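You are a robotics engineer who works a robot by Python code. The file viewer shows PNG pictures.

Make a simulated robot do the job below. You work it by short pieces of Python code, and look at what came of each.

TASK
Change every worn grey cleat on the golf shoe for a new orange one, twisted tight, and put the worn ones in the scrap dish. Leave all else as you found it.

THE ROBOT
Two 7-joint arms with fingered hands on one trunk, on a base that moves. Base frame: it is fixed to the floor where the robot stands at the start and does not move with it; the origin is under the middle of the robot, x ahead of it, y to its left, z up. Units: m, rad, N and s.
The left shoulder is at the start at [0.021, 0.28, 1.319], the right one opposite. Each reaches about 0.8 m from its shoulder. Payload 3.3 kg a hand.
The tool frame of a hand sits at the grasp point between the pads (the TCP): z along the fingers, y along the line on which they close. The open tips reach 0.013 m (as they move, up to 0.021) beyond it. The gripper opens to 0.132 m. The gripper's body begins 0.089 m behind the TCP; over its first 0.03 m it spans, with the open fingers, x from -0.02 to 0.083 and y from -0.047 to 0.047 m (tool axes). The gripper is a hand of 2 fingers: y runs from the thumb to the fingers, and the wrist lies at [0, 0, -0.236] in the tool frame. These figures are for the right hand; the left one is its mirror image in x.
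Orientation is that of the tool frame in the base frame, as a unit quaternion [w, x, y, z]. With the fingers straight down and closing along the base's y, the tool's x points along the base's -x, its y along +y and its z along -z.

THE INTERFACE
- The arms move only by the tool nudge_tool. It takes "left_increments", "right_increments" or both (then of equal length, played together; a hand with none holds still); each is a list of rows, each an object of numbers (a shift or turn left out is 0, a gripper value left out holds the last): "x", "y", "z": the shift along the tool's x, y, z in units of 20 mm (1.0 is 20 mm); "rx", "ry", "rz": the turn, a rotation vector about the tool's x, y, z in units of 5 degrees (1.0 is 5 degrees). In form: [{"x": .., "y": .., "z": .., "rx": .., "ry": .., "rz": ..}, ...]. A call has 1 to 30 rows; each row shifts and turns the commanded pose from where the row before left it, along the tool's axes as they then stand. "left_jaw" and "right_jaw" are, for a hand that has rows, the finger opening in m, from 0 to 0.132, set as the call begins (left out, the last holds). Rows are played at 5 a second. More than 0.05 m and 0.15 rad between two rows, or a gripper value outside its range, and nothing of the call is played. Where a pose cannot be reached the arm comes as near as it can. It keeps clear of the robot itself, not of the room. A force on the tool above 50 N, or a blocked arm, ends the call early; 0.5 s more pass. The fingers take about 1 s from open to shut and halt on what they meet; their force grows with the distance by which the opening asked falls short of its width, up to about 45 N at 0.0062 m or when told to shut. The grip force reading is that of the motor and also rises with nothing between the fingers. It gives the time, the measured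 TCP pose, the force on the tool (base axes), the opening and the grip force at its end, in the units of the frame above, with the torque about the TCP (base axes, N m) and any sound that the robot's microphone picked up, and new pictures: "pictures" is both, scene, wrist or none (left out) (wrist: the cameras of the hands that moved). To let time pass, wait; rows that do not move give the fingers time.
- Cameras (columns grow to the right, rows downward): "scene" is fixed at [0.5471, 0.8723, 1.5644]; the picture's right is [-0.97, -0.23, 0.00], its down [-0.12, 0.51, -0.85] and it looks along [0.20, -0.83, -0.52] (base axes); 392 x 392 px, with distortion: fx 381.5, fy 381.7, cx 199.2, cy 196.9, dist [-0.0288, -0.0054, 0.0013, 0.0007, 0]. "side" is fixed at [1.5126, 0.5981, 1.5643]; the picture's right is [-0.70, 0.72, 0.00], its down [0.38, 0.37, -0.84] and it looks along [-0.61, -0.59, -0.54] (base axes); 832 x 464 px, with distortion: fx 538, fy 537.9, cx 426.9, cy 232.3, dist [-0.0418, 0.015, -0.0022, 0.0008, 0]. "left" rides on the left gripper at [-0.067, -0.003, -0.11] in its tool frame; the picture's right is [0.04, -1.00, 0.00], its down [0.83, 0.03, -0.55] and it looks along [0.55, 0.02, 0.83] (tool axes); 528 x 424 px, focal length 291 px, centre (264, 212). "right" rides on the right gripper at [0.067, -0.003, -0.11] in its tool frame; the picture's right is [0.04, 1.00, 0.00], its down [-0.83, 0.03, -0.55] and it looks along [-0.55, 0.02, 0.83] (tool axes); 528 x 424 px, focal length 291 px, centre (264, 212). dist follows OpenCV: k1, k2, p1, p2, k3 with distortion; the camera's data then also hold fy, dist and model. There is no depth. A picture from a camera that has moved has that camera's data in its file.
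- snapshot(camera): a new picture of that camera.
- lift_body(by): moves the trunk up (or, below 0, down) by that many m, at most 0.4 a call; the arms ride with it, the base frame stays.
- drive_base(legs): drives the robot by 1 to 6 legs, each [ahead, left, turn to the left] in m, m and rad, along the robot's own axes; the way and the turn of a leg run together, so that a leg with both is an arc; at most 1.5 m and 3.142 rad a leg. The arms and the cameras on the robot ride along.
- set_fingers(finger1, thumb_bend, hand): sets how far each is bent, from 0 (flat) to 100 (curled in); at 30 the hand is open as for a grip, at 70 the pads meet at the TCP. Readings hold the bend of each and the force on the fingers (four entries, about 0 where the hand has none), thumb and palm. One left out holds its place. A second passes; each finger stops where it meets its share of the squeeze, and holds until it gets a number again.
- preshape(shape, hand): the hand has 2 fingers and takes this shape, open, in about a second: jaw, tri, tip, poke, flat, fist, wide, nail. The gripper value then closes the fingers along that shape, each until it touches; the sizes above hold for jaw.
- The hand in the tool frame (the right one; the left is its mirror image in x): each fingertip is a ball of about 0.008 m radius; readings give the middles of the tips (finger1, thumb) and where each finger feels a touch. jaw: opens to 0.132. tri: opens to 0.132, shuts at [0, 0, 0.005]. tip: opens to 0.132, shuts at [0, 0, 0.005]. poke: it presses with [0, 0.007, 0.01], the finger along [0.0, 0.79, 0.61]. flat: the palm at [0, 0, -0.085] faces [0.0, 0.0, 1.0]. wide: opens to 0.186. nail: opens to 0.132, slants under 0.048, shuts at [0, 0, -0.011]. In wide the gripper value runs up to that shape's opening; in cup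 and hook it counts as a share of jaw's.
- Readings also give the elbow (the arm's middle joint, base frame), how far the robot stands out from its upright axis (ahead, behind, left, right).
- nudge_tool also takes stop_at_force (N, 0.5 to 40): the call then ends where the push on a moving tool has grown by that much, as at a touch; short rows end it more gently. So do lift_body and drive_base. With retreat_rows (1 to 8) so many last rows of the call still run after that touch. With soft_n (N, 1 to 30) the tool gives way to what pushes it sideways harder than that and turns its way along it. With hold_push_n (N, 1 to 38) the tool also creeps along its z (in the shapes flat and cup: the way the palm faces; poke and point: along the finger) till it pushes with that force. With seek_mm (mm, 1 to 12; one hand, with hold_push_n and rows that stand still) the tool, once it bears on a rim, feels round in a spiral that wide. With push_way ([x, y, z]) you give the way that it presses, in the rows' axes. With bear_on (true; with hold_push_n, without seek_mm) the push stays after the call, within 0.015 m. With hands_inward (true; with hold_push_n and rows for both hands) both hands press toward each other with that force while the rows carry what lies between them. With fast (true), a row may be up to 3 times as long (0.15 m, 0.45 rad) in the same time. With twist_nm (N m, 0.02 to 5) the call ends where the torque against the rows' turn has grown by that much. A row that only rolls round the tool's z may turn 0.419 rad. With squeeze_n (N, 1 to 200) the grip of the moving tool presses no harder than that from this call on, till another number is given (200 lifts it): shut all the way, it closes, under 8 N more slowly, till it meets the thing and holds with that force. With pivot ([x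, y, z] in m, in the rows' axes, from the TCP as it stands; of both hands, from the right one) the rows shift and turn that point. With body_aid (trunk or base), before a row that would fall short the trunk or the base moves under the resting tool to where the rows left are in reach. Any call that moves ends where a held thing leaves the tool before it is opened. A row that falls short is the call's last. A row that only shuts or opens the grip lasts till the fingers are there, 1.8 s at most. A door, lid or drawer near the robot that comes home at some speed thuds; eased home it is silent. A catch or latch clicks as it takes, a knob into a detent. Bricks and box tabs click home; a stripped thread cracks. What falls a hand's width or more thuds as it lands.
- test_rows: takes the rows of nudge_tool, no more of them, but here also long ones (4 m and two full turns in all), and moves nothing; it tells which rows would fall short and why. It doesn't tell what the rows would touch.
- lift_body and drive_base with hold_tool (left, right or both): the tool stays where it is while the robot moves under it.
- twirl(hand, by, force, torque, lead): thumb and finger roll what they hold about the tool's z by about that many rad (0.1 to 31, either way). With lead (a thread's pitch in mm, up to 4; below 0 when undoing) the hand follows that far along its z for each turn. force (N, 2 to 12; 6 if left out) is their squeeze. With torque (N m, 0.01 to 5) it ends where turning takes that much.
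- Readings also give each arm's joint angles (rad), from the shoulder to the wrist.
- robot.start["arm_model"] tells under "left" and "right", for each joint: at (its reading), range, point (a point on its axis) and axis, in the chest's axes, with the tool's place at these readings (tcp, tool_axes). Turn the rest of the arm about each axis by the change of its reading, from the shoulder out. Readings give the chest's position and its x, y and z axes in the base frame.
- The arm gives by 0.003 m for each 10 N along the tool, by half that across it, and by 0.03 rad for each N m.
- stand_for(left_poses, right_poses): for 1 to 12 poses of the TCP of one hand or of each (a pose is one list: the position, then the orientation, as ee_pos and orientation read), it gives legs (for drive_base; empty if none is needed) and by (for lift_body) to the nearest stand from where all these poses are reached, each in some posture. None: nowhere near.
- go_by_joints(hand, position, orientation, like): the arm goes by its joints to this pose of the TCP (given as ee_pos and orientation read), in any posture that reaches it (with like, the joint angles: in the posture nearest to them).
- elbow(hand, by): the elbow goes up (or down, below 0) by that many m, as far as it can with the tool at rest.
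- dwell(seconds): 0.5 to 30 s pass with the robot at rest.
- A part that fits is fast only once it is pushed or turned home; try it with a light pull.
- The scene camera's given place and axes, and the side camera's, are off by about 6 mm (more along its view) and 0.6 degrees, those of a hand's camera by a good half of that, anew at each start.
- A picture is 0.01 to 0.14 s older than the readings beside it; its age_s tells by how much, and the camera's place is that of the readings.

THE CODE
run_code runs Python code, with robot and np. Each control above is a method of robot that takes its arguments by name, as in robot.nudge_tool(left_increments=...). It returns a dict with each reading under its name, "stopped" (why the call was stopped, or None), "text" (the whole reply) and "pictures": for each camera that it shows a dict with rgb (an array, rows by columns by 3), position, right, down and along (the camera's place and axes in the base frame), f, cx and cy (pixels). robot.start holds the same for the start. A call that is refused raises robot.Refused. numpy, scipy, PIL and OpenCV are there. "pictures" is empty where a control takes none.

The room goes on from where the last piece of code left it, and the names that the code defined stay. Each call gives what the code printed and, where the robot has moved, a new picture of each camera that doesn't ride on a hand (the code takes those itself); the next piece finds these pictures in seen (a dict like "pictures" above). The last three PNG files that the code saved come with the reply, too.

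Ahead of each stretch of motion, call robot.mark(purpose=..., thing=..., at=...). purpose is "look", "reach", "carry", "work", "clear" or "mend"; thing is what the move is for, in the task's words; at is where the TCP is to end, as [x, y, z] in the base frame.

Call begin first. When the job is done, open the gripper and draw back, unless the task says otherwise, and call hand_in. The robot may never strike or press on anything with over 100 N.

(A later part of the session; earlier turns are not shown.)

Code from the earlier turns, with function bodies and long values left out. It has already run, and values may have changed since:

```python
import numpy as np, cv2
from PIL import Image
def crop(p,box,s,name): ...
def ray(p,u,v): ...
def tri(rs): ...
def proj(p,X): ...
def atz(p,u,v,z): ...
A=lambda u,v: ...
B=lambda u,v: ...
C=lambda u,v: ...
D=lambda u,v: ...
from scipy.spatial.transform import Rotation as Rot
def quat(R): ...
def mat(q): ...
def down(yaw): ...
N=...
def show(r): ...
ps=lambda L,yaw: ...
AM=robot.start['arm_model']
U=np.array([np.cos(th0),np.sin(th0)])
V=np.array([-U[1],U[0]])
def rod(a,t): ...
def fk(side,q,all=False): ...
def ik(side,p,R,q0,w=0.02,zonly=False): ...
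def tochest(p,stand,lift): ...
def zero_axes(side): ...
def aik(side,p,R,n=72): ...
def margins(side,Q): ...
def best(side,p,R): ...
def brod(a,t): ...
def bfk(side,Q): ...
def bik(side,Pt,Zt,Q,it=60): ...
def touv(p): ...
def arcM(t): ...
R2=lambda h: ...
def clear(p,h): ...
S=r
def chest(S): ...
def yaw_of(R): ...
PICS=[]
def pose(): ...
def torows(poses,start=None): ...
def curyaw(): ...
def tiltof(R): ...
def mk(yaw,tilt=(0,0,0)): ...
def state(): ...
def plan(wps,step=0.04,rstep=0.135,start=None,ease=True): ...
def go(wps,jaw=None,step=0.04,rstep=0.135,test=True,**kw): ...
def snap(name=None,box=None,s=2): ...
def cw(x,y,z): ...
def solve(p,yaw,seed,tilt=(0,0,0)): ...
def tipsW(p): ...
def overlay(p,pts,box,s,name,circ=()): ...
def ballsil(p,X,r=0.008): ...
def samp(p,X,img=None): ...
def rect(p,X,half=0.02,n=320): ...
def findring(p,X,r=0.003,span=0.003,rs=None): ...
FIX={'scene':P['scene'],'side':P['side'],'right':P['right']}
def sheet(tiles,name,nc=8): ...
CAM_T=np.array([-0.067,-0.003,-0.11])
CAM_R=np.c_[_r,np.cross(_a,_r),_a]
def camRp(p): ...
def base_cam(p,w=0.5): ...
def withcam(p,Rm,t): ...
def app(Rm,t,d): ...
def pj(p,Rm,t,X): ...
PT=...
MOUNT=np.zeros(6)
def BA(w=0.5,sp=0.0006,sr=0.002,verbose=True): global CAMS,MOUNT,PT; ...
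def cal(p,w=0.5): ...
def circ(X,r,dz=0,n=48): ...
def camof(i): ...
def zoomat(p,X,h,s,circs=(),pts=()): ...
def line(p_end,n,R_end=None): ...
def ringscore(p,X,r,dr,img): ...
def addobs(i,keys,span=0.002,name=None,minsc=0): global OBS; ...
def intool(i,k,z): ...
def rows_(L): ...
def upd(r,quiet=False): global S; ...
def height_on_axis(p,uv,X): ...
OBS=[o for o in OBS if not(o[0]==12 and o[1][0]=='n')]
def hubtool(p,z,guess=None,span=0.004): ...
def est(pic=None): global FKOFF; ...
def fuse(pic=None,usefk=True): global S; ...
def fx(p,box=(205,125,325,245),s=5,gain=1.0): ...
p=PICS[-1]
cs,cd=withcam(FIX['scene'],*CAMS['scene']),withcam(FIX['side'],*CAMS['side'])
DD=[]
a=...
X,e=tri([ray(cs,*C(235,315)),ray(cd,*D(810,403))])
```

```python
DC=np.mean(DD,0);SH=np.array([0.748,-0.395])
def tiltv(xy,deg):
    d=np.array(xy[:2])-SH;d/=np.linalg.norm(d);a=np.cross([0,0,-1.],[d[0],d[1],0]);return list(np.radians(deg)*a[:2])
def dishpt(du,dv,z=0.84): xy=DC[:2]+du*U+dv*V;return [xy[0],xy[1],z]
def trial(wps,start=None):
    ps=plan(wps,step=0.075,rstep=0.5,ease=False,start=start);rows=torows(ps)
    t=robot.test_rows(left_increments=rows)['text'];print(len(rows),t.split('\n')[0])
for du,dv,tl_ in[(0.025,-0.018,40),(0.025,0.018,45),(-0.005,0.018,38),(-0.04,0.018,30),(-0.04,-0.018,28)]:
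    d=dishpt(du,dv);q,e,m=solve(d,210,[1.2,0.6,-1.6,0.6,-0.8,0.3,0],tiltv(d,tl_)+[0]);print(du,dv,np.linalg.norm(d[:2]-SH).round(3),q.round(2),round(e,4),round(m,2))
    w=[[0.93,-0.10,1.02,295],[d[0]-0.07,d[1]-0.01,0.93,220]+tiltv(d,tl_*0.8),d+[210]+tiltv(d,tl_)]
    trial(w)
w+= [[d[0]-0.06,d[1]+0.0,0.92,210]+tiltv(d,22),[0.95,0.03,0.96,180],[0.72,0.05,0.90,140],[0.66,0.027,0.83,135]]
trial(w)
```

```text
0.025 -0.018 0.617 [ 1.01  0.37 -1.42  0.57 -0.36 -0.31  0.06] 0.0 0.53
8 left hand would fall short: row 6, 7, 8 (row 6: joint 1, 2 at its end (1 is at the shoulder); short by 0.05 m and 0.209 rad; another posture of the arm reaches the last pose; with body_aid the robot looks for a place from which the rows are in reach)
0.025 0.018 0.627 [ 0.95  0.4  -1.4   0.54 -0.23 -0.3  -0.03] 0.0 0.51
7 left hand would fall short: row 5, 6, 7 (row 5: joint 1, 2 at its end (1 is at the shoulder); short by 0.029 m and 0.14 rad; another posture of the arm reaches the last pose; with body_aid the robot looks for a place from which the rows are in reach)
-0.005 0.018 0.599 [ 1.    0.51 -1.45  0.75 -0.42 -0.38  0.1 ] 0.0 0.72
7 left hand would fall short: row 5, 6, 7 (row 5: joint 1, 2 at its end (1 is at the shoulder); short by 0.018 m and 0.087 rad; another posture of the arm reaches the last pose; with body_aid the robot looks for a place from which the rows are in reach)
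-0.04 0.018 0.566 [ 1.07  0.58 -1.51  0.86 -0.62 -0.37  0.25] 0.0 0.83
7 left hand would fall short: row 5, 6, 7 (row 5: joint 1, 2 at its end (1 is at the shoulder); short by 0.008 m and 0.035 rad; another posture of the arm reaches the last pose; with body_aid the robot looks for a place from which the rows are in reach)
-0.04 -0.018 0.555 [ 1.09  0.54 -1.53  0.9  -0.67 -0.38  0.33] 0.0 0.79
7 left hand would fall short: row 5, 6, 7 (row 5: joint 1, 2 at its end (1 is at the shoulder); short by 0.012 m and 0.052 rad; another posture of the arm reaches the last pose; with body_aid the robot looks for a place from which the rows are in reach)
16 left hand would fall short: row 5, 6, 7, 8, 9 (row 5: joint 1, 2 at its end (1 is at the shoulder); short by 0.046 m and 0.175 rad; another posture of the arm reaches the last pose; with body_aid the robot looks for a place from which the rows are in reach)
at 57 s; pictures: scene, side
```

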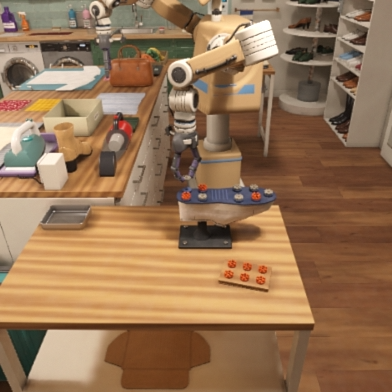

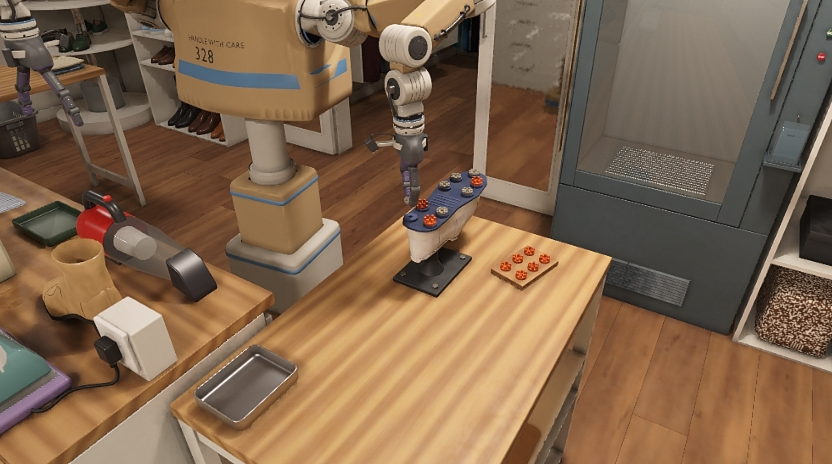

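```python
LO,HI=np.array(AM['left']['range']).T
def simik(poses,q=None,sub=4,wl=0.0):
    c0,Rc=chest(S);q=np.array(S['left_joint angles']) if q is None else np.array(q,float);out=[]
    p0,R0=fk('left',q);p0,R0=Rc@p0+c0,Rc@R0
    for p1,R1 in poses:
        w=Rot.from_matrix(R0.T@R1).as_rotvec()
        for s in np.arange(1,sub+1)/sub:
            pt=Rc.T@(p0+(p1-p0)*s-c0);Rt=Rc.T@R0@Rot.from_rotvec(w*s).as_matrix()
            for it in range(2):
                p,R,pts,axs=bfk('left',q[None]);p,R,pts,axs=p[0],R[0],pts[0],axs[0]
                J=np.vstack([np.cross(axs,p-pts).T,0.3*axs.T]);e=np.r_[pt-p,0.3*Rot.from_matrix(Rt@R.T).as_rotvec()]
                q=np.clip(q+J.T@np.linalg.solve(J@J.T+1e-5*np.eye(6),e),LO,HI)
        out.append(q.copy());p0,R0=p1,R1
    return np.array(out)
d=dishpt(0.025,-0.018);tl_=40
print(simik(plan([[0.93,-0.10,1.02,295],[d[0]-0.07,d[1]-0.01,0.93,220]+tiltv(d,tl_*0.8),d+[210]+tiltv(d,tl_)],step=0.075,rstep=0.5)).round(2))
qa=np.array(S['left_joint angles']);qb=solve(d,210,[1.2,0.6,-1.6,0.6,-0.8,0.3,0],tiltv(d,tl_)+[0])[0];c0,Rc=chest(S)
for s in np.linspace(0,1,8):
    p,R,pts=fk('left',qa+(qb-qa)*s,True);print((Rc@p+c0).round(3),(Rc@R[:,2]).round(2),(Rc@pts[3]+c0).round(2))
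for mid in ([0.92,-0.08,1.0,295]+tiltv([0.92,-0.08],15),[0.93,-0.05,0.99,295]+tiltv([0.93,-0.05],25)):
  for mid2 in ([1.05,-0.02,0.9,250]+tiltv([1.05,0],25),[1.05,-0.05,0.9,250]+tiltv([1.05,0],35),[1.02,0.03,0.9,250]+tiltv([1.05,0],30)):
    w=[mid,mid2,[d[0]-0.04,d[1]+0.01,0.87,215]+tiltv(d,tl_),d+[210]+tiltv(d,tl_)]
    Q=simik(plan(w,step=0.075,rstep=0.5));print(np.minimum(Q-LO,HI-Q).min().round(2),Q[-1].round(2));trial(w)
```

```text
[[ 0.23  1.7  -0.32  2.12 -1.43  0.06  2.53]
 [ 1.1   1.35 -0.82  1.9  -1.47 -0.02  2.18]
 [ 1.46  1.18 -1.37  1.73 -1.47 -0.06  1.86]
 [ 1.51  1.06 -1.53  1.64 -1.44 -0.13  1.58]
 [ 1.46  0.96 -1.57  1.58 -1.24 -0.27  1.29]
 [ 1.39  0.85 -1.64  1.47 -0.99 -0.4   0.99]
 [ 1.31  0.7  -1.72  1.27 -0.71 -0.44  0.71]
 [ 1.2   0.51 -1.81  0.9  -0.45 -0.34  0.51]
 [ 1.11  0.35 -1.84  0.58 -0.34 -0.2   0.44]]
[ 0.823 -0.114  1.02 ] [ 0.    0.01 -1.  ] [ 0.64 -0.13  1.4 ]
[ 0.899 -0.095  0.977] [ 0.2  -0.05 -0.98] [ 0.65 -0.12  1.34]
[ 0.969 -0.08   0.933] [ 0.33 -0.06 -0.94] [ 0.68 -0.11  1.29]
[ 1.036 -0.073  0.889] [ 0.42 -0.04 -0.91] [ 0.73 -0.11  1.24]
[ 1.1   -0.074  0.851] [ 0.47  0.01 -0.88] [ 0.78 -0.12  1.2 ]
[ 1.164 -0.083  0.825] [ 0.5   0.08 -0.86] [ 0.84 -0.15  1.18]
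[ 1.228 -0.093  0.819] [ 0.53  0.18 -0.83] [ 0.89 -0.19  1.17]
[ 1.292 -0.104  0.84 ] [ 0.57  0.3  -0.77] [ 0.94 -0.23  1.17]
0.0 [ 0.94  0.36 -1.18  0.57 -0.35 -0.38 -0.16]
8 left hand would fall short: row 4, 5, 6, 7, 8 (row 4: joint 1 at its end (1 is at the shoulder); short by 0.02 m and 0.087 rad; another posture of the arm reaches the last pose; with body_aid the robot looks for a place from which the rows are in reach)
0.0 [ 0.94  0.36 -1.17  0.57 -0.35 -0.38 -0.16]
8 left hand would fall short: row 4, 5, 6, 7, 8 (row 4: joint 1, 2 at its end (1 is at the shoulder); short by 0.031 m and 0.14 rad; another posture of the arm reaches the last pose; with body_aid the robot looks for a place from which the rows are in reach)
0.0 [ 0.91  0.36 -1.09  0.57 -0.35 -0.41 -0.25]
9 left hand would fall short: row 4, 5, 6, 7, 8, 9 (row 4: joint 1 at its end (1 is at the shoulder); short by 0.006 m and 0.017 rad; another posture of the arm reaches the last pose; with body_aid the robot looks for a place from which the rows are in reach)
0.06 [ 0.91  0.35 -1.07  0.58 -0.34 -0.41 -0.26]
8 every row is in reach
0.07 [ 0.91  0.35 -1.06  0.58 -0.34 -0.41 -0.27]
8 every row is in reach
0.04 [ 0.89  0.35 -1.01  0.58 -0.34 -0.43 -0.32]
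8 every row is in reach
at 57 s; pictures: scene, side
```

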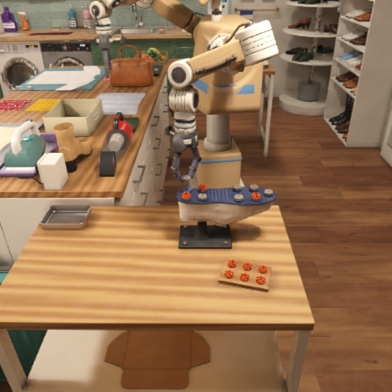

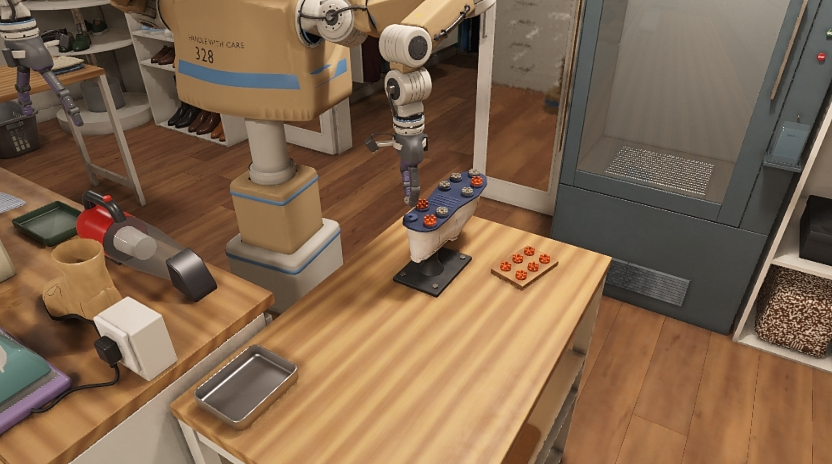

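```python
def tv(az,deg):
    a=np.cross([0,0,-1.],[np.cos(np.radians(az)),np.sin(np.radians(az)),0]);return list(np.radians(deg)*a[:2])
def trial(wps,start=None,step=0.075,rstep=0.5):
    ps=plan(wps,step=step,rstep=rstep,ease=False,start=start);rows=torows(ps)
    t=robot.test_rows(left_increments=rows)['text'];print(len(rows),t.split('\n')[0][:170]);return t
d=dishpt(0.025,-0.018);tl_=40
out=[[0.92,-0.075,0.99,295]+tv(20,22),[1.06,-0.05,0.90,250]+tv(20,33),[d[0]-0.05,d[1]+0.008,0.865,214]+tiltv(d,tl_),d+[210]+tiltv(d,tl_)]
trial(out,step=0.04,rstep=0.2)
n=PT['n1']
back=[[d[0]-0.06,d[1]+0.015,0.88,208]+tiltv(d,38),[1.0,0.03,0.90,180]+tv(50,22),[0.78,0.06,0.89,150]+tv(80,5),[n[0],n[1],0.87,137],[n[0],n[1],0.825,137]]
trial(out+back)
for k in('g1','g2','g3','g4','g5','g6'):
    g=PT[k]
    up=[[n[0],n[1],0.87,137],[n[0],n[1]+0.0,0.98,180],[(n[0]+g[0])/2,(n[1]+g[1])/2,1.035,260],[g[0],g[1],1.015,328],[g[0],g[1],0.985,328]]
    print(k,end=' ');trial(out+back+up,step=0.11,rstep=0.7)
```

```text
15 every row is in reach
17 every row is in reach
g1 18 every row is in reach
g2 18 every row is in reach
g3 18 every row is in reach
g4 18 every row is in reach
g5 18 every row is in reach
g6 18 every row is in reach
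at 57 s; pictures: scene, side
```

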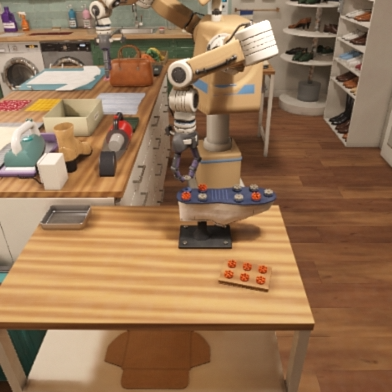

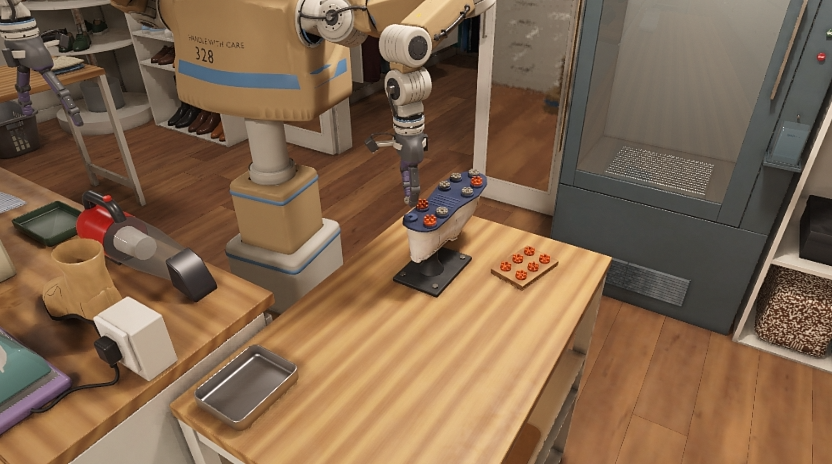

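```python
BOX={'shoe':([0.05,0.135,0.85],[0.365,0.255,0.986]),'table':([0,0,0.7],[0.87,0.55,0.803]),'counter':([0.573,-2,0.7],[1.5,-0.015,0.855]),'box':([0.78,-0.13,0.85],[0.89,-0.02,0.985]),'vac':([0.59,-0.5,0.85],[0.72,-0.11,0.96]),'dish':([0.69,0.04,0.8],[0.845,0.15,0.828])}
SPH=[((0,s*0.045,-0.025),0.012) for s in(1,-1)]+[((0,s*0.055,-0.05),0.014) for s in(1,-1)]+[((0,0,-0.11),0.05),((-0.07,0,-0.11),0.028),((0,0,-0.18),0.05),((0,0,-0.24),0.055),((0,0.025,0.005),0.009),((0,-0.025,0.005),0.009),((0,0,0.012),0.012)]
def clr(wps,start=None):
    out={k:(9,0) for k in BOX}
    for i,(p,R) in enumerate(plan(wps,step=0.015,rstep=0.1,start=start)):
        for j,(c,r) in enumerate(SPH):
            x=touv(p+R@np.array(c))
            for k,(lo,hi) in BOX.items():
                dd=np.linalg.norm(np.maximum(0,np.maximum(np.array(lo)-x,x-np.array(hi))))-r
                if dd<out[k][0]: out[k]=(round(float(dd),3),j)
    print(out)
clr(out);st=np.array(out[-1],float);clr(back,st)
robot.mark(purpose='carry',thing='worn grey cleat to the scrap dish',at=[float(a) for a in d])
go(out)
p=snap('a.png')
```

```text
{'shoe': (0.001, 9), 'table': (0.016, 10), 'counter': (0.026, 2), 'box': (0.023, 2), 'vac': (0.105, 7), 'dish': (-0.009, 10)}
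{'shoe': (0.006, 2), 'table': (-0.002, 10), 'counter': (0.031, 2), 'box': (0.027, 2), 'vac': (0.11, 7), 'dish': (-0.005, 10)}
t 61.8 pos [ 1.2922 -0.1043  0.8392] yaw 210.1 z [ 0.568  0.301 -0.766] F [-0.7, -0.1, -0.2] M [0.01, 0.01, 0.0] open 0.0203 grip 10.1 q [ 0.93  0.41 -1.19  0.67 -0.36 -0.42 -0.12] chest [0.8407, -0.6563, 1.3182]
   touch [[0.0, 0.0136, 0.0053], [0.0007, -0.0133, 0.0045]] tips [[0.0002, 0.0182, 0.0052], [-0.0003, -0.0171, 0.0056]] ff 9.5 9.5
pic 22
at 62 s; pictures: scene, side, a.png
```

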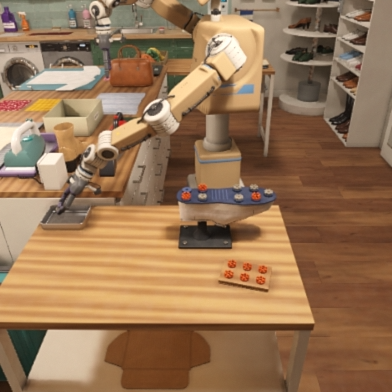

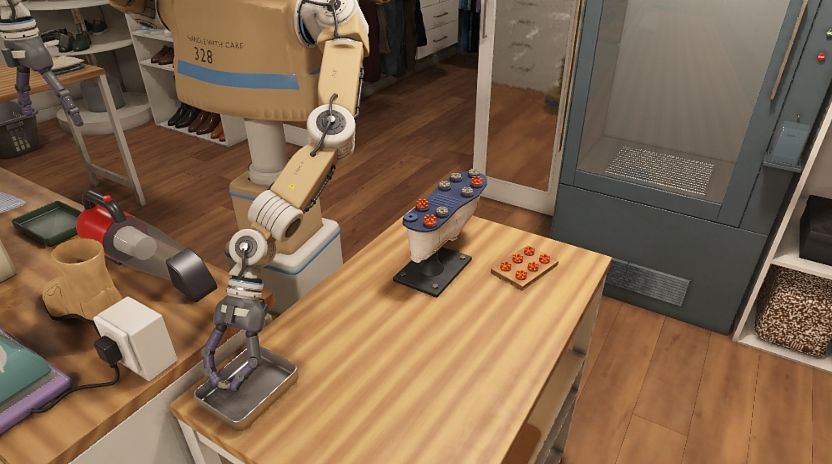

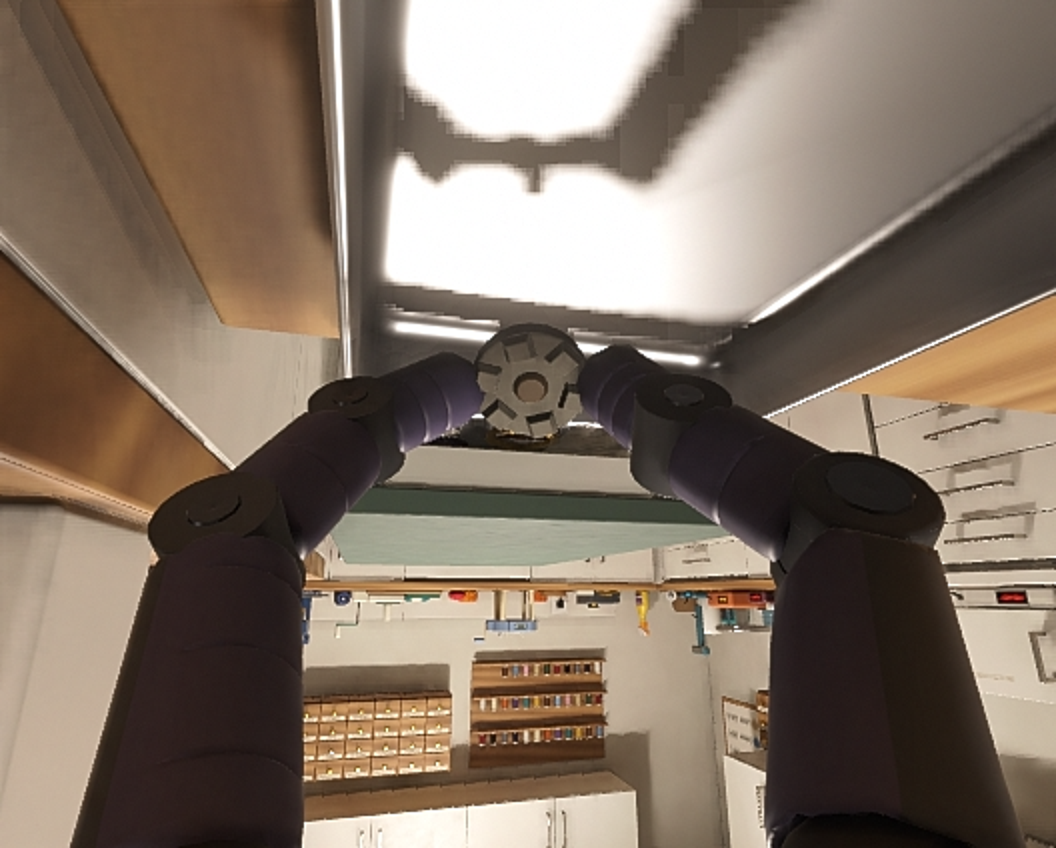

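```python
def trial(wps,start=None,step=0.075,rstep=0.5):
    ps=plan(wps,step=step,rstep=rstep,ease=False,start=start);rows=torows(ps)
    t=robot.test_rows(left_increments=rows)['text'];print(len(rows),t.split('\n')[0][:170]);return t.startswith('every')
def backpath(d,n,yaw=133,zh=0.865):
    return [[d[0]-0.05,d[1]+0.02,0.885,207]+tiltv(d,36),[1.0,0.05,0.90,178]+tv(50,22),[0.79,0.085,0.89,148]+tv(80,5),[n[0],n[1],zh,yaw]]
n=PT['n1'];back=backpath(d,n);clr(back)
if trial(back):
    robot.mark(purpose='clear',thing='worn grey cleat: let it go in the scrap dish',at=[float(a) for a in d])
    upd(robot.nudge_tool(left_increments=rows_([(0,0,0,0)]),left_jaw=0.037))
    p=snap('a.png')
```

```text
{'shoe': (0.031, 2), 'table': (0.02, 10), 'counter': (0.031, 2), 'box': (0.027, 2), 'vac': (0.111, 7), 'dish': (-0.005, 10)}
10 every row is in reach
t 62.8 pos [ 1.292  -0.1038  0.8395] yaw 210.1 z [ 0.568  0.301 -0.766] F [-0.4, 0.7, -0.4] M [-0.02, 0.0, -0.02] open 0.0365 grip 0.0 q [ 0.93  0.41 -1.19  0.67 -0.36 -0.42 -0.12] chest [0.8407, -0.6563, 1.3182]
pic 23
at 63 s; pictures: scene, side, a.png
```

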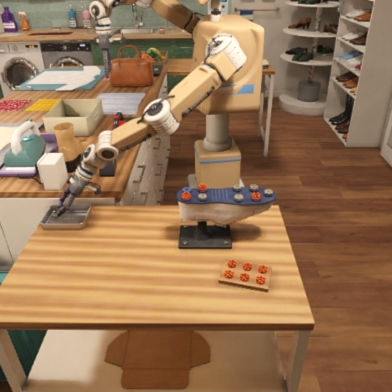

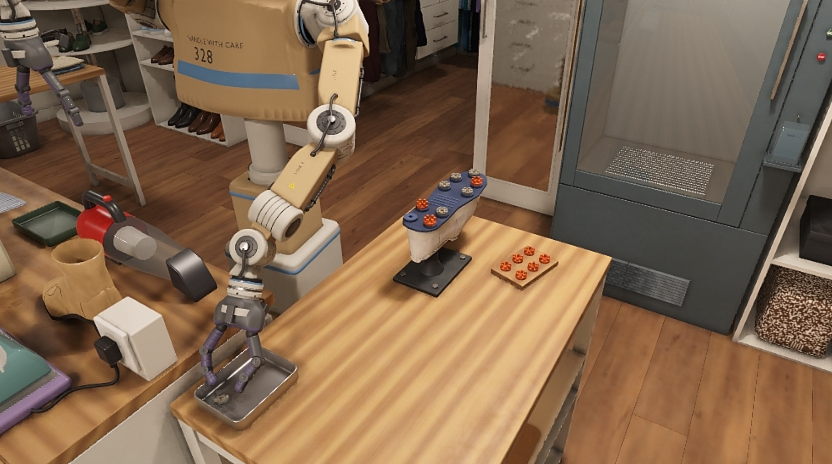

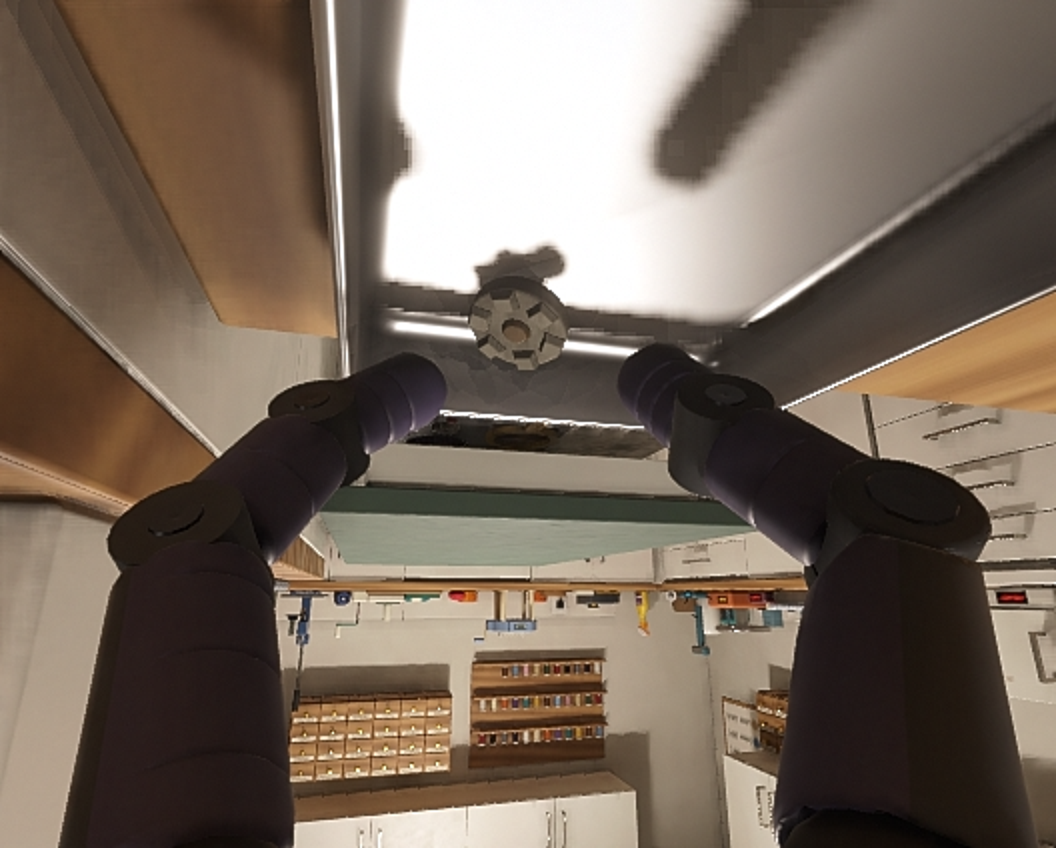

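```python
robot.mark(purpose='reach',thing='new orange cleat on the board',at=[float(n[0]),float(n[1]),0.83])
go(backpath(d,n,zh=0.855))
fuse(usefk=False);i=len(PICS)-1;crop(PICS[i],(0,0,528,424),2,'a.png')
tl=addobs(i,list(N),0.003,minsc=7);sheet(tl,'b.png')
```

```text
t 67.8 pos [0.6587 0.0275 0.8571] yaw 133.0 z [-0.002  0.001 -1.   ] F [-0.1, -0.2, 0.3] M [-0.01, 0.0, 0.0] open 0.0359 grip 0.0 q [ 0.5   1.67 -1.64  1.27 -0.45  0.36 -1.37] chest [0.8384, -0.6555, 1.32]
pic 24
   fused [0.6587 0.0271 0.8572] read [ 0.   0.4 -0.1] cam [-0.  -0.4  0.1] fk [1.  1.7 1.1]
at 68 s; pictures: scene, side, a.png, b.png
```

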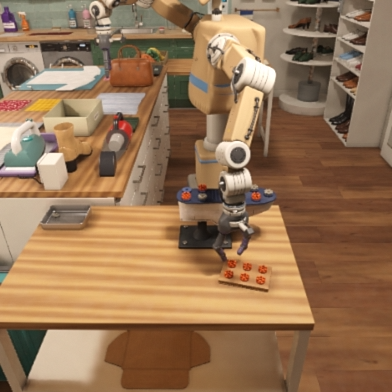

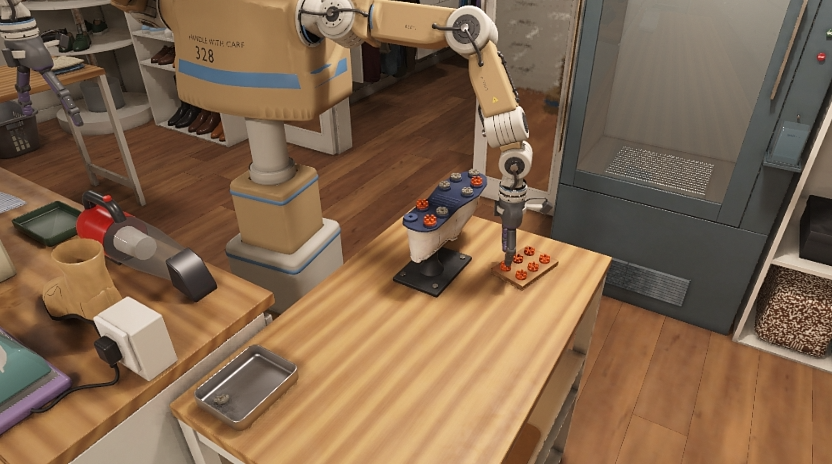

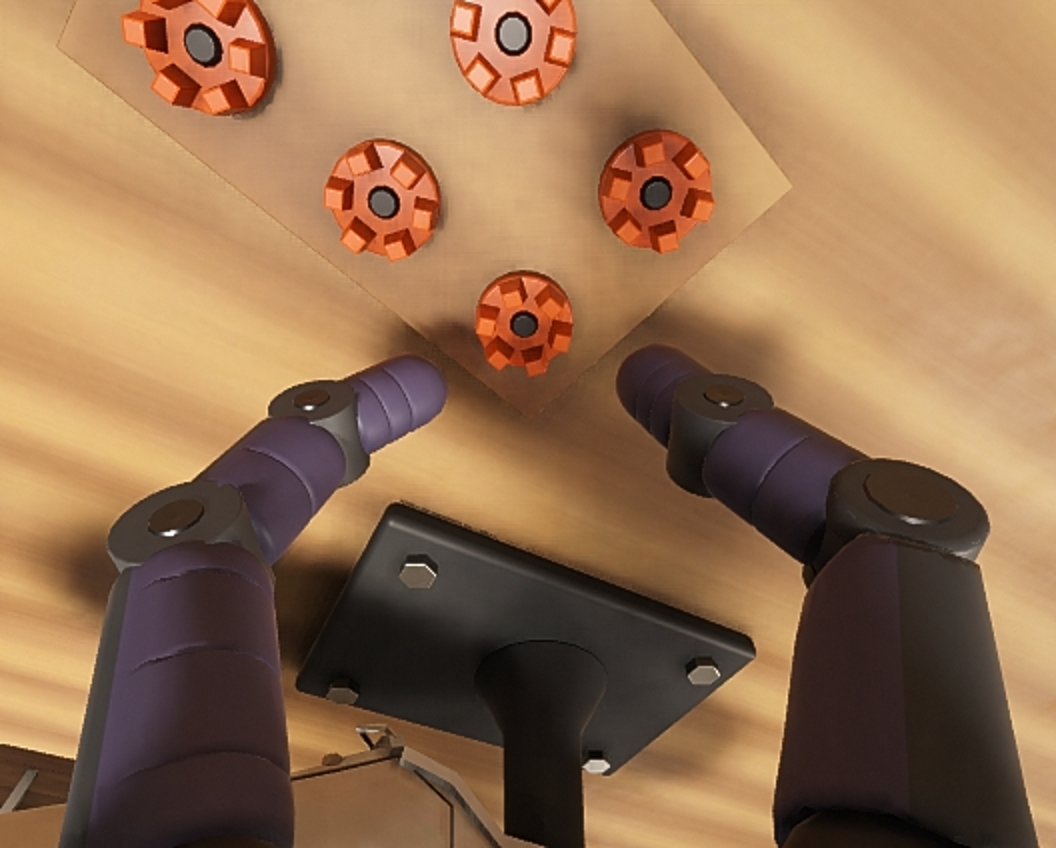

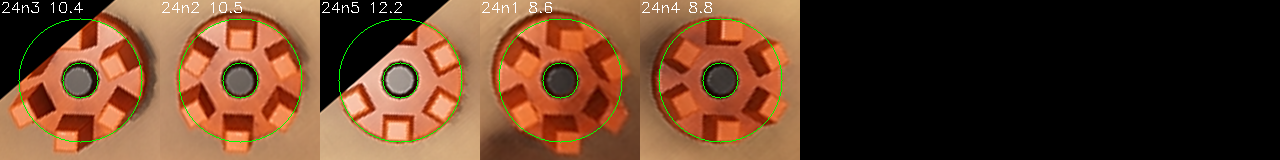

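```python
OBS=[o for o in OBS if not(o[0] in(13,14,15) and o[1] in('g4',)) and not (o[0]==13 and o[1]=='o1') and o[0] not in(14,15)]
BA(sp=0.0006)
print(hubtool(PICS[24],PT['n1'][2]))
```

```text
cost 29.4 n 209 mount [-0.0061  0.0065 -0.0035 -0.0012  0.0006  0.0042] sd [0.0024 0.0022 0.0027 0.0004 0.0004 0.0008]
 cam scene [ 3.4 -4.   2.5 -1.8 -0.7 -4.7] rms 0.21 15
 cam side [-5.1  2.4  3.1 -1.1 -0.  -4.3] rms 0.31 15
 cam right [-1.4  0.9 -2.5 -0.4 -0.1 -3.7] rms 0.25 15
 cam 0 [-0.3  0.1 -0.4  0.1  0.3  0.2] rms 0.15 4
 cam 1 [ 0.6 -0.5  0.2  0.1  0.1 -0.3] rms 0.1 11
 cam 2 [-0.4  0.5 -0.9 -0.6  0.   0.5] rms 0.37 7
 cam 3 [-0.8 -0.8  1.2 -0.4 -0.1  0.3] rms 0.2 6
 cam 4 [ 0.5  0.8 -0.1  0.5 -0.6 -0.4] rms 0.13 4
 cam 5 [ 0.  -0.5 -0.2 -0.3  0.2 -0.2] rms 0.15 4
 cam 6 [ 0.4 -0.1 -0.3 -0.3 -0.   0.3] rms 0.11 4
 cam 7 [ 0.6 -1.   0.3 -0.6 -0.4 -0.1] rms 0.08 3
 cam 8 [-0.7  0.1  0.4  0.2  0.5  0.5] rms 0.09 3
 cam 9 [-0.1  0.2 -0.3  0.1  0.2 -0.1] rms 0.06 3
 cam 10 [-0.6 -0.2  0.2  0.1  0.6 -0.3] rms 0.08 3
 cam 11 [-0.5 -0.4 -0.7 -0.4  0.4  0.1] rms 0.09 2
 cam 12 [-0.3 -1.   0.3 -0.6  0.1 -0. ] rms 0.07 2
 cam 13 [-0.5 -0.  -0.6 -0.1  0.1  0. ] rms 0.21 2
 cam 17 [ 0.1  1.3 -0.1  0.8 -0.   0.3] rms 0.05 3
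 cam 24 [-0.2  0.3  0.3  0.3  0.1  0. ] rms 0.06 5
  g6 [ 0.5793 -0.1446  0.9793] [1.3 1.1 0.8]
  g5 [ 0.6255 -0.1629  0.9794] [0.9 0.7 0.7]
  g3 [ 0.6767 -0.1533  0.9793] [0.8 0.6 0.7]
  g4 [ 0.6631 -0.0946  0.9792] [1.  0.7 0.7]
  g2 [ 0.7697 -0.0756  0.9792] [0.4 0.3 0.6]
  g1 [ 0.8283 -0.1125  0.979 ] [0.3 0.3 0.6]
  n3 [0.5676 0.0303 0.8216] [0.8 0.7 1. ]
  n6 [0.5693 0.0752 0.8216] [1.4 1.4 1. ]
  n2 [0.6126 0.0286 0.8217] [0.7 0.6 1. ]
  n5 [0.6144 0.0736 0.8216] [0.7 0.7 1. ]
  n1 [0.6577 0.0267 0.8215] [0.6 0.6 1. ]
  n4 [0.6594 0.0719 0.8216] [0.7 0.6 1. ]
  o1 [ 0.8176 -0.0656  0.9791] [0.3 0.3 0.6]
  o2 [ 0.7808 -0.1242  0.9797] [0.4 0.3 0.6]
  o3 [ 0.6138 -0.108   0.9794] [1.3 1.1 0.8]
(array([0.65729645, 0.02703301, 0.82148822]), array([-0.00054969,  0.00131687,  0.03561391]), np.float64(8.410282786730983))
at 68 s; pictures: none, as the robot has not moved
```

```python
def easeline(p_end,R_end,w):
    p,R=pose();wv=Rot.from_matrix(R.T@R_end).as_rotvec();s=np.cumsum(w)/np.sum(w)
    return [(p+(np.array(p_end)-p)*a,R@Rot.from_rotvec(wv*a).as_matrix()) for a in s]
def over(X,yaw,z,off=(0,-0.0005)):
    "TCP that puts tool point off over X"
    v=down(yaw)@np.array([off[0],off[1],0]);return np.array([X[0]-v[0],X[1]-v[1],z])
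def hubt(p,z,span=0.004):
    "hub in tool frame; the hand's height is the fused one"
    R=pose()[1];t=pose()[0];pc=withcam(p,*app(R@CAM_R,t+R@CAM_T,MOUNT))
    X,sc=findring(pc,np.r_[t[:2],z],0.0036,span);return R.T@(X-t),X,sc
n=PT['n1']
upd(robot.nudge_tool(left_increments=torows(easeline(over(n,133,0.8297),down(133),[3,4,4,3,1.5])),stop_at_force=4))
fuse(usefk=False);h,X,sc=hubt(PICS[-1],n[2]);print(h.round(4),X.round(4),sc,S['left_fingertips'])
Image.fromarray(fx(PICS[-1],(160,110,370,270))).save('a.png')
```

```text
t 69.3 pos [0.6572 0.026  0.8308] yaw 133.0 z [-0.002  0.001 -1.   ] F [1.0, -0.4, 0.2] M [0.0, 0.01, 0.01] open 0.0359 grip 0.0 q [ 0.46  1.58 -1.68  1.18 -0.37  0.37 -1.34] chest [0.8384, -0.6555, 1.32]
pic 25
   fused [0.6571 0.0261 0.8304] read [ 0.1 -0.1  0.4] cam [-0.1  0.1 -0.4] fk [ 1.7  1.5 -0. ]
[ 0.0004 -0.0002  0.0089] [0.6575 0.026  0.8215] 6.276733031930757 [[-0.0003, 0.027, 0.0045], [0.0, -0.0269, 0.0047]]
at 69 s; pictures: scene, side, a.png
```

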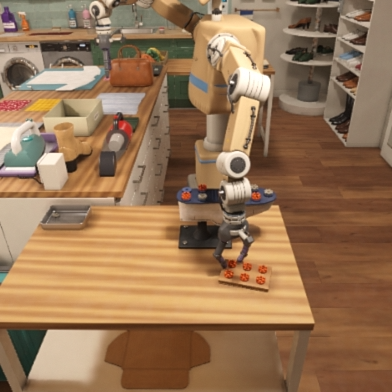

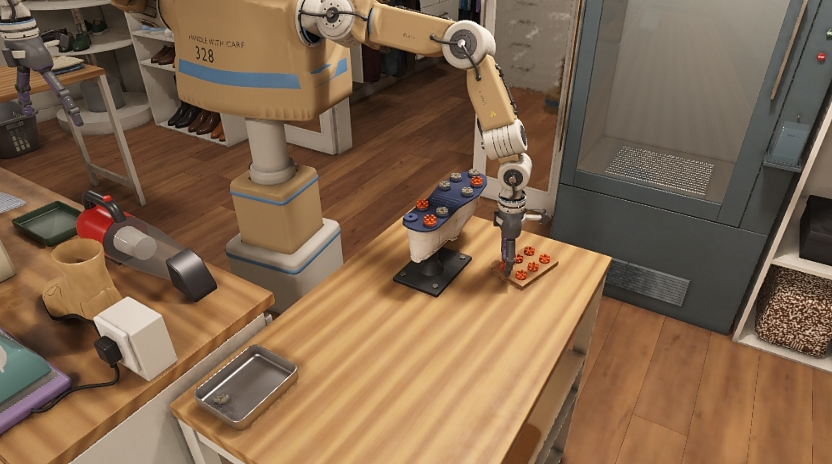

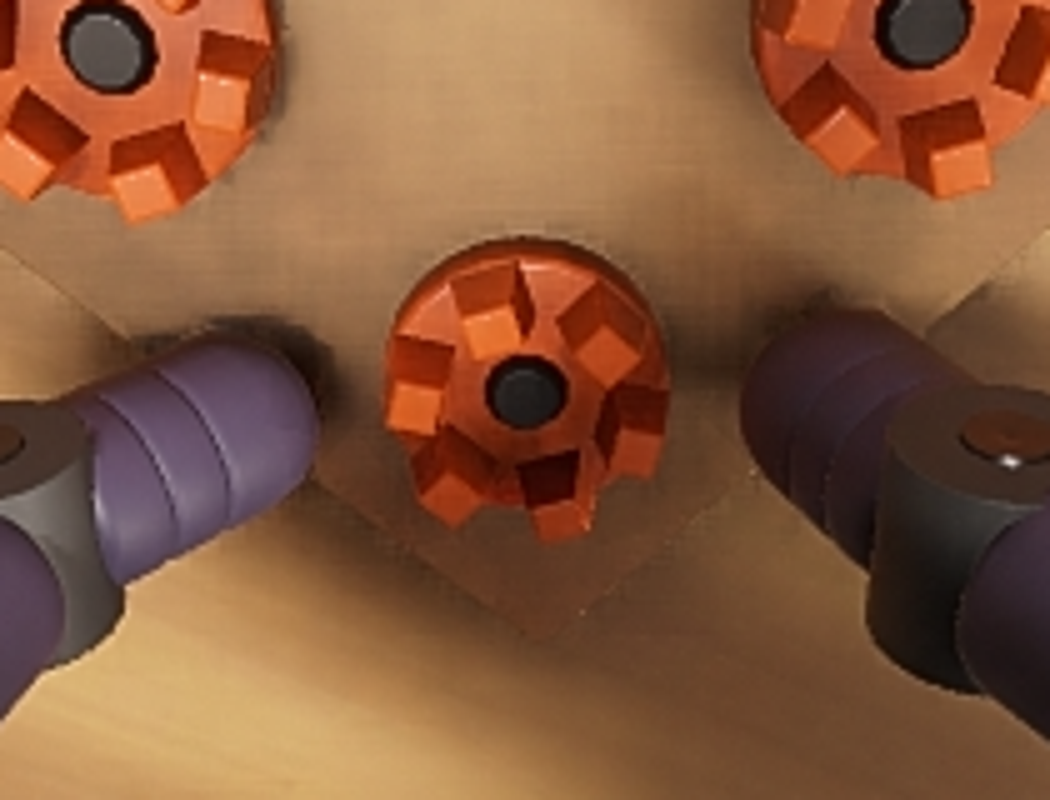

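```python
upd(robot.nudge_tool(left_increments=rows_([(0.0002,0,0.0011,0),(0,0,0,0),(0,0,0,0),(0,0,0,0),(0,0,0,0)]),left_jaw=0.0,squeeze_n=10))
fuse(usefk=False);h,X,sc=hubt(PICS[-1],n[2]);print(h.round(4),X.round(4),sc)
Image.fromarray(fx(PICS[-1],(160,110,370,270))).save('a.png')
```

```text
t 70.7 pos [0.6579 0.0265 0.8283] yaw 133.0 z [-0.002  0.001 -1.   ] F [-0.4, -0.5, 0.4] M [-0.01, 0.04, -0.01] open 0.0207 grip 9.8 q [ 0.46  1.58 -1.68  1.18 -0.37  0.37 -1.33] chest [0.8384, -0.6555, 1.32]
   touch [[0.0002, 0.0134, 0.0056], [-0.0002, -0.0117, 0.0049]] tips [[0.0002, 0.0196, 0.0051], [-0.0006, -0.0166, 0.0034]] ff 8.7 8.7
pic 26
   fused [0.658  0.0263 0.828 ] read [-0.1  0.2  0.3] cam [ 0.1 -0.2 -0.3] fk [2.3 2.1 0.9]
[-0.0001  0.0009  0.0065] [0.6572 0.0257 0.8215] 6.186422168307114
at 71 s; pictures: scene, side, a.png
```

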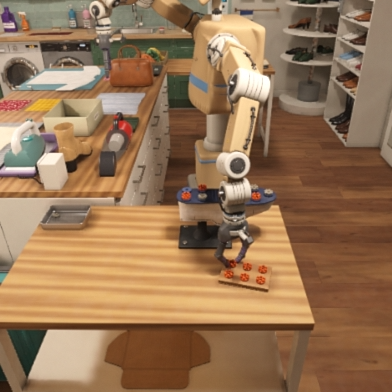

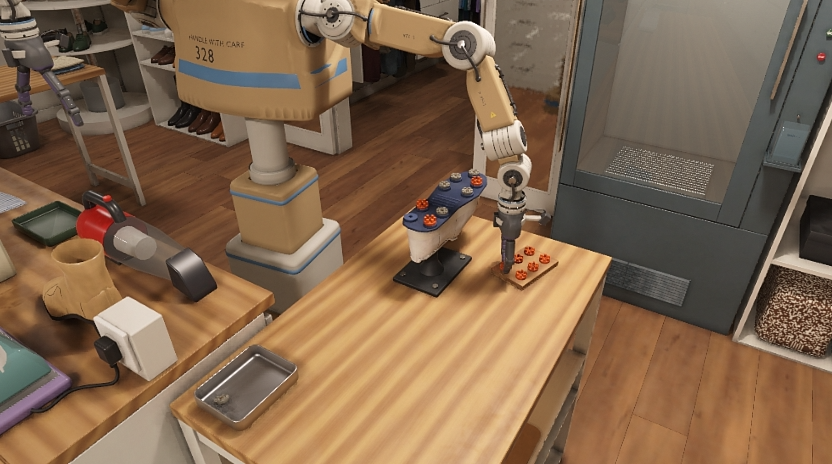

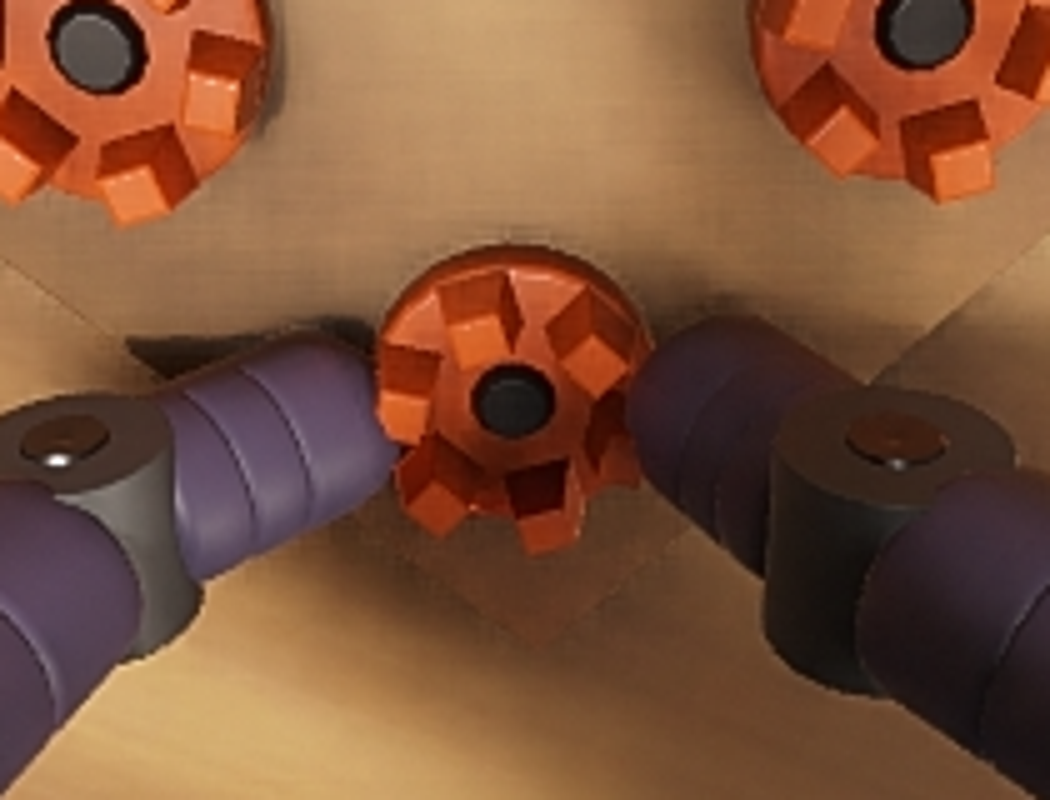

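```python
def uppath(n,g,y0,y1=328,zh=1.02):
    return [[n[0],n[1],0.858,y0+3],[n[0]+0.15*(g[0]-n[0]),n[1]+0.0,0.96,y0+0.38*(y1-y0)],[n[0]+0.55*(g[0]-n[0]),n[1]+0.5*(g[1]-n[1]),1.035,y0+0.72*(y1-y0)],[g[0],g[1],zh,y1]]
g=PT['g1'];p0=pose()[0]
lift=[(p0+[0,0,z],pose()[1]) for z in(0.003,0.009,0.018)]
st=state();st[2]+=0.018
w=uppath(p0,g,133)[1:];clr(w,st)
ps_=lift+plan(w,rstep=0.145,start=st);print(len(ps_));print(robot.test_rows(left_increments=torows(ps_))['text'].split('\n')[0])
```

```text
{'shoe': (0.01, 10), 'table': (0.024, 10), 'counter': (0.328, 10), 'box': (0.418, 5), 'vac': (0.327, 5), 'dish': (0.38, 8)}
28
every row is in reach
at 71 s; pictures: scene, side
```

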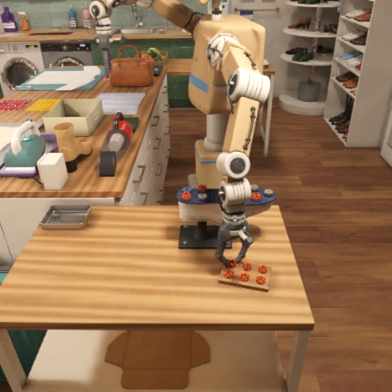

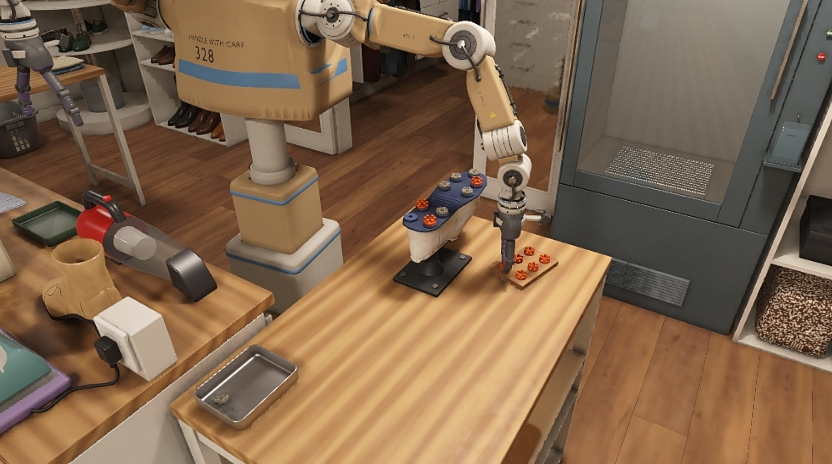

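```python
robot.mark(purpose='carry',thing='new orange cleat to the heel socket',at=[float(g[0]),float(g[1]),0.99])
upd(robot.nudge_tool(left_increments=torows(ps_)))
fuse();i=len(PICS)-1;p=PICS[i];crop(p,(160,90,370,280),5,'a.png')
sd_=robot.snapshot(camera='side')['pictures']['side'];sc_=robot.snapshot(camera='scene')['pictures']['scene']
im=Image.new('RGB',(1440,720));im.paste(Image.fromarray(sd_['rgb']).crop((385,175,445,235)).resize((720,720),Image.BICUBIC),(0,0));im.paste(Image.fromarray(sc_['rgb']).crop((165,155,225,215)).resize((720,720),Image.BICUBIC),(720,0));im.save('b.png')
```

```text
t 76.8 pos [ 0.8284 -0.1128  1.0208] yaw 328.3 z [ 0.007  0.004 -1.   ] F [0.2, -0.4, -0.7] M [0.01, -0.02, 0.0] open 0.0207 grip 10.1 q [ 0.49  1.9  -0.72  2.24 -1.22  0.09  2.71] chest [0.8374, -0.657, 1.3169]
   touch [[0.0, 0.0125, 0.005], [0.0005, -0.011, 0.0049]] tips [[0.0002, 0.0196, 0.0051], [-0.0006, -0.0166, 0.0034]] ff 8.7 8.7
pic 27
   fused [ 0.8284 -0.113   1.0206] read [-0.   0.2  0.2] cam [ 1.  -0.2 -0.7] fk [-1.  -0.   0.4]
at 77 s; pictures: scene, side, a.png, b.png
```

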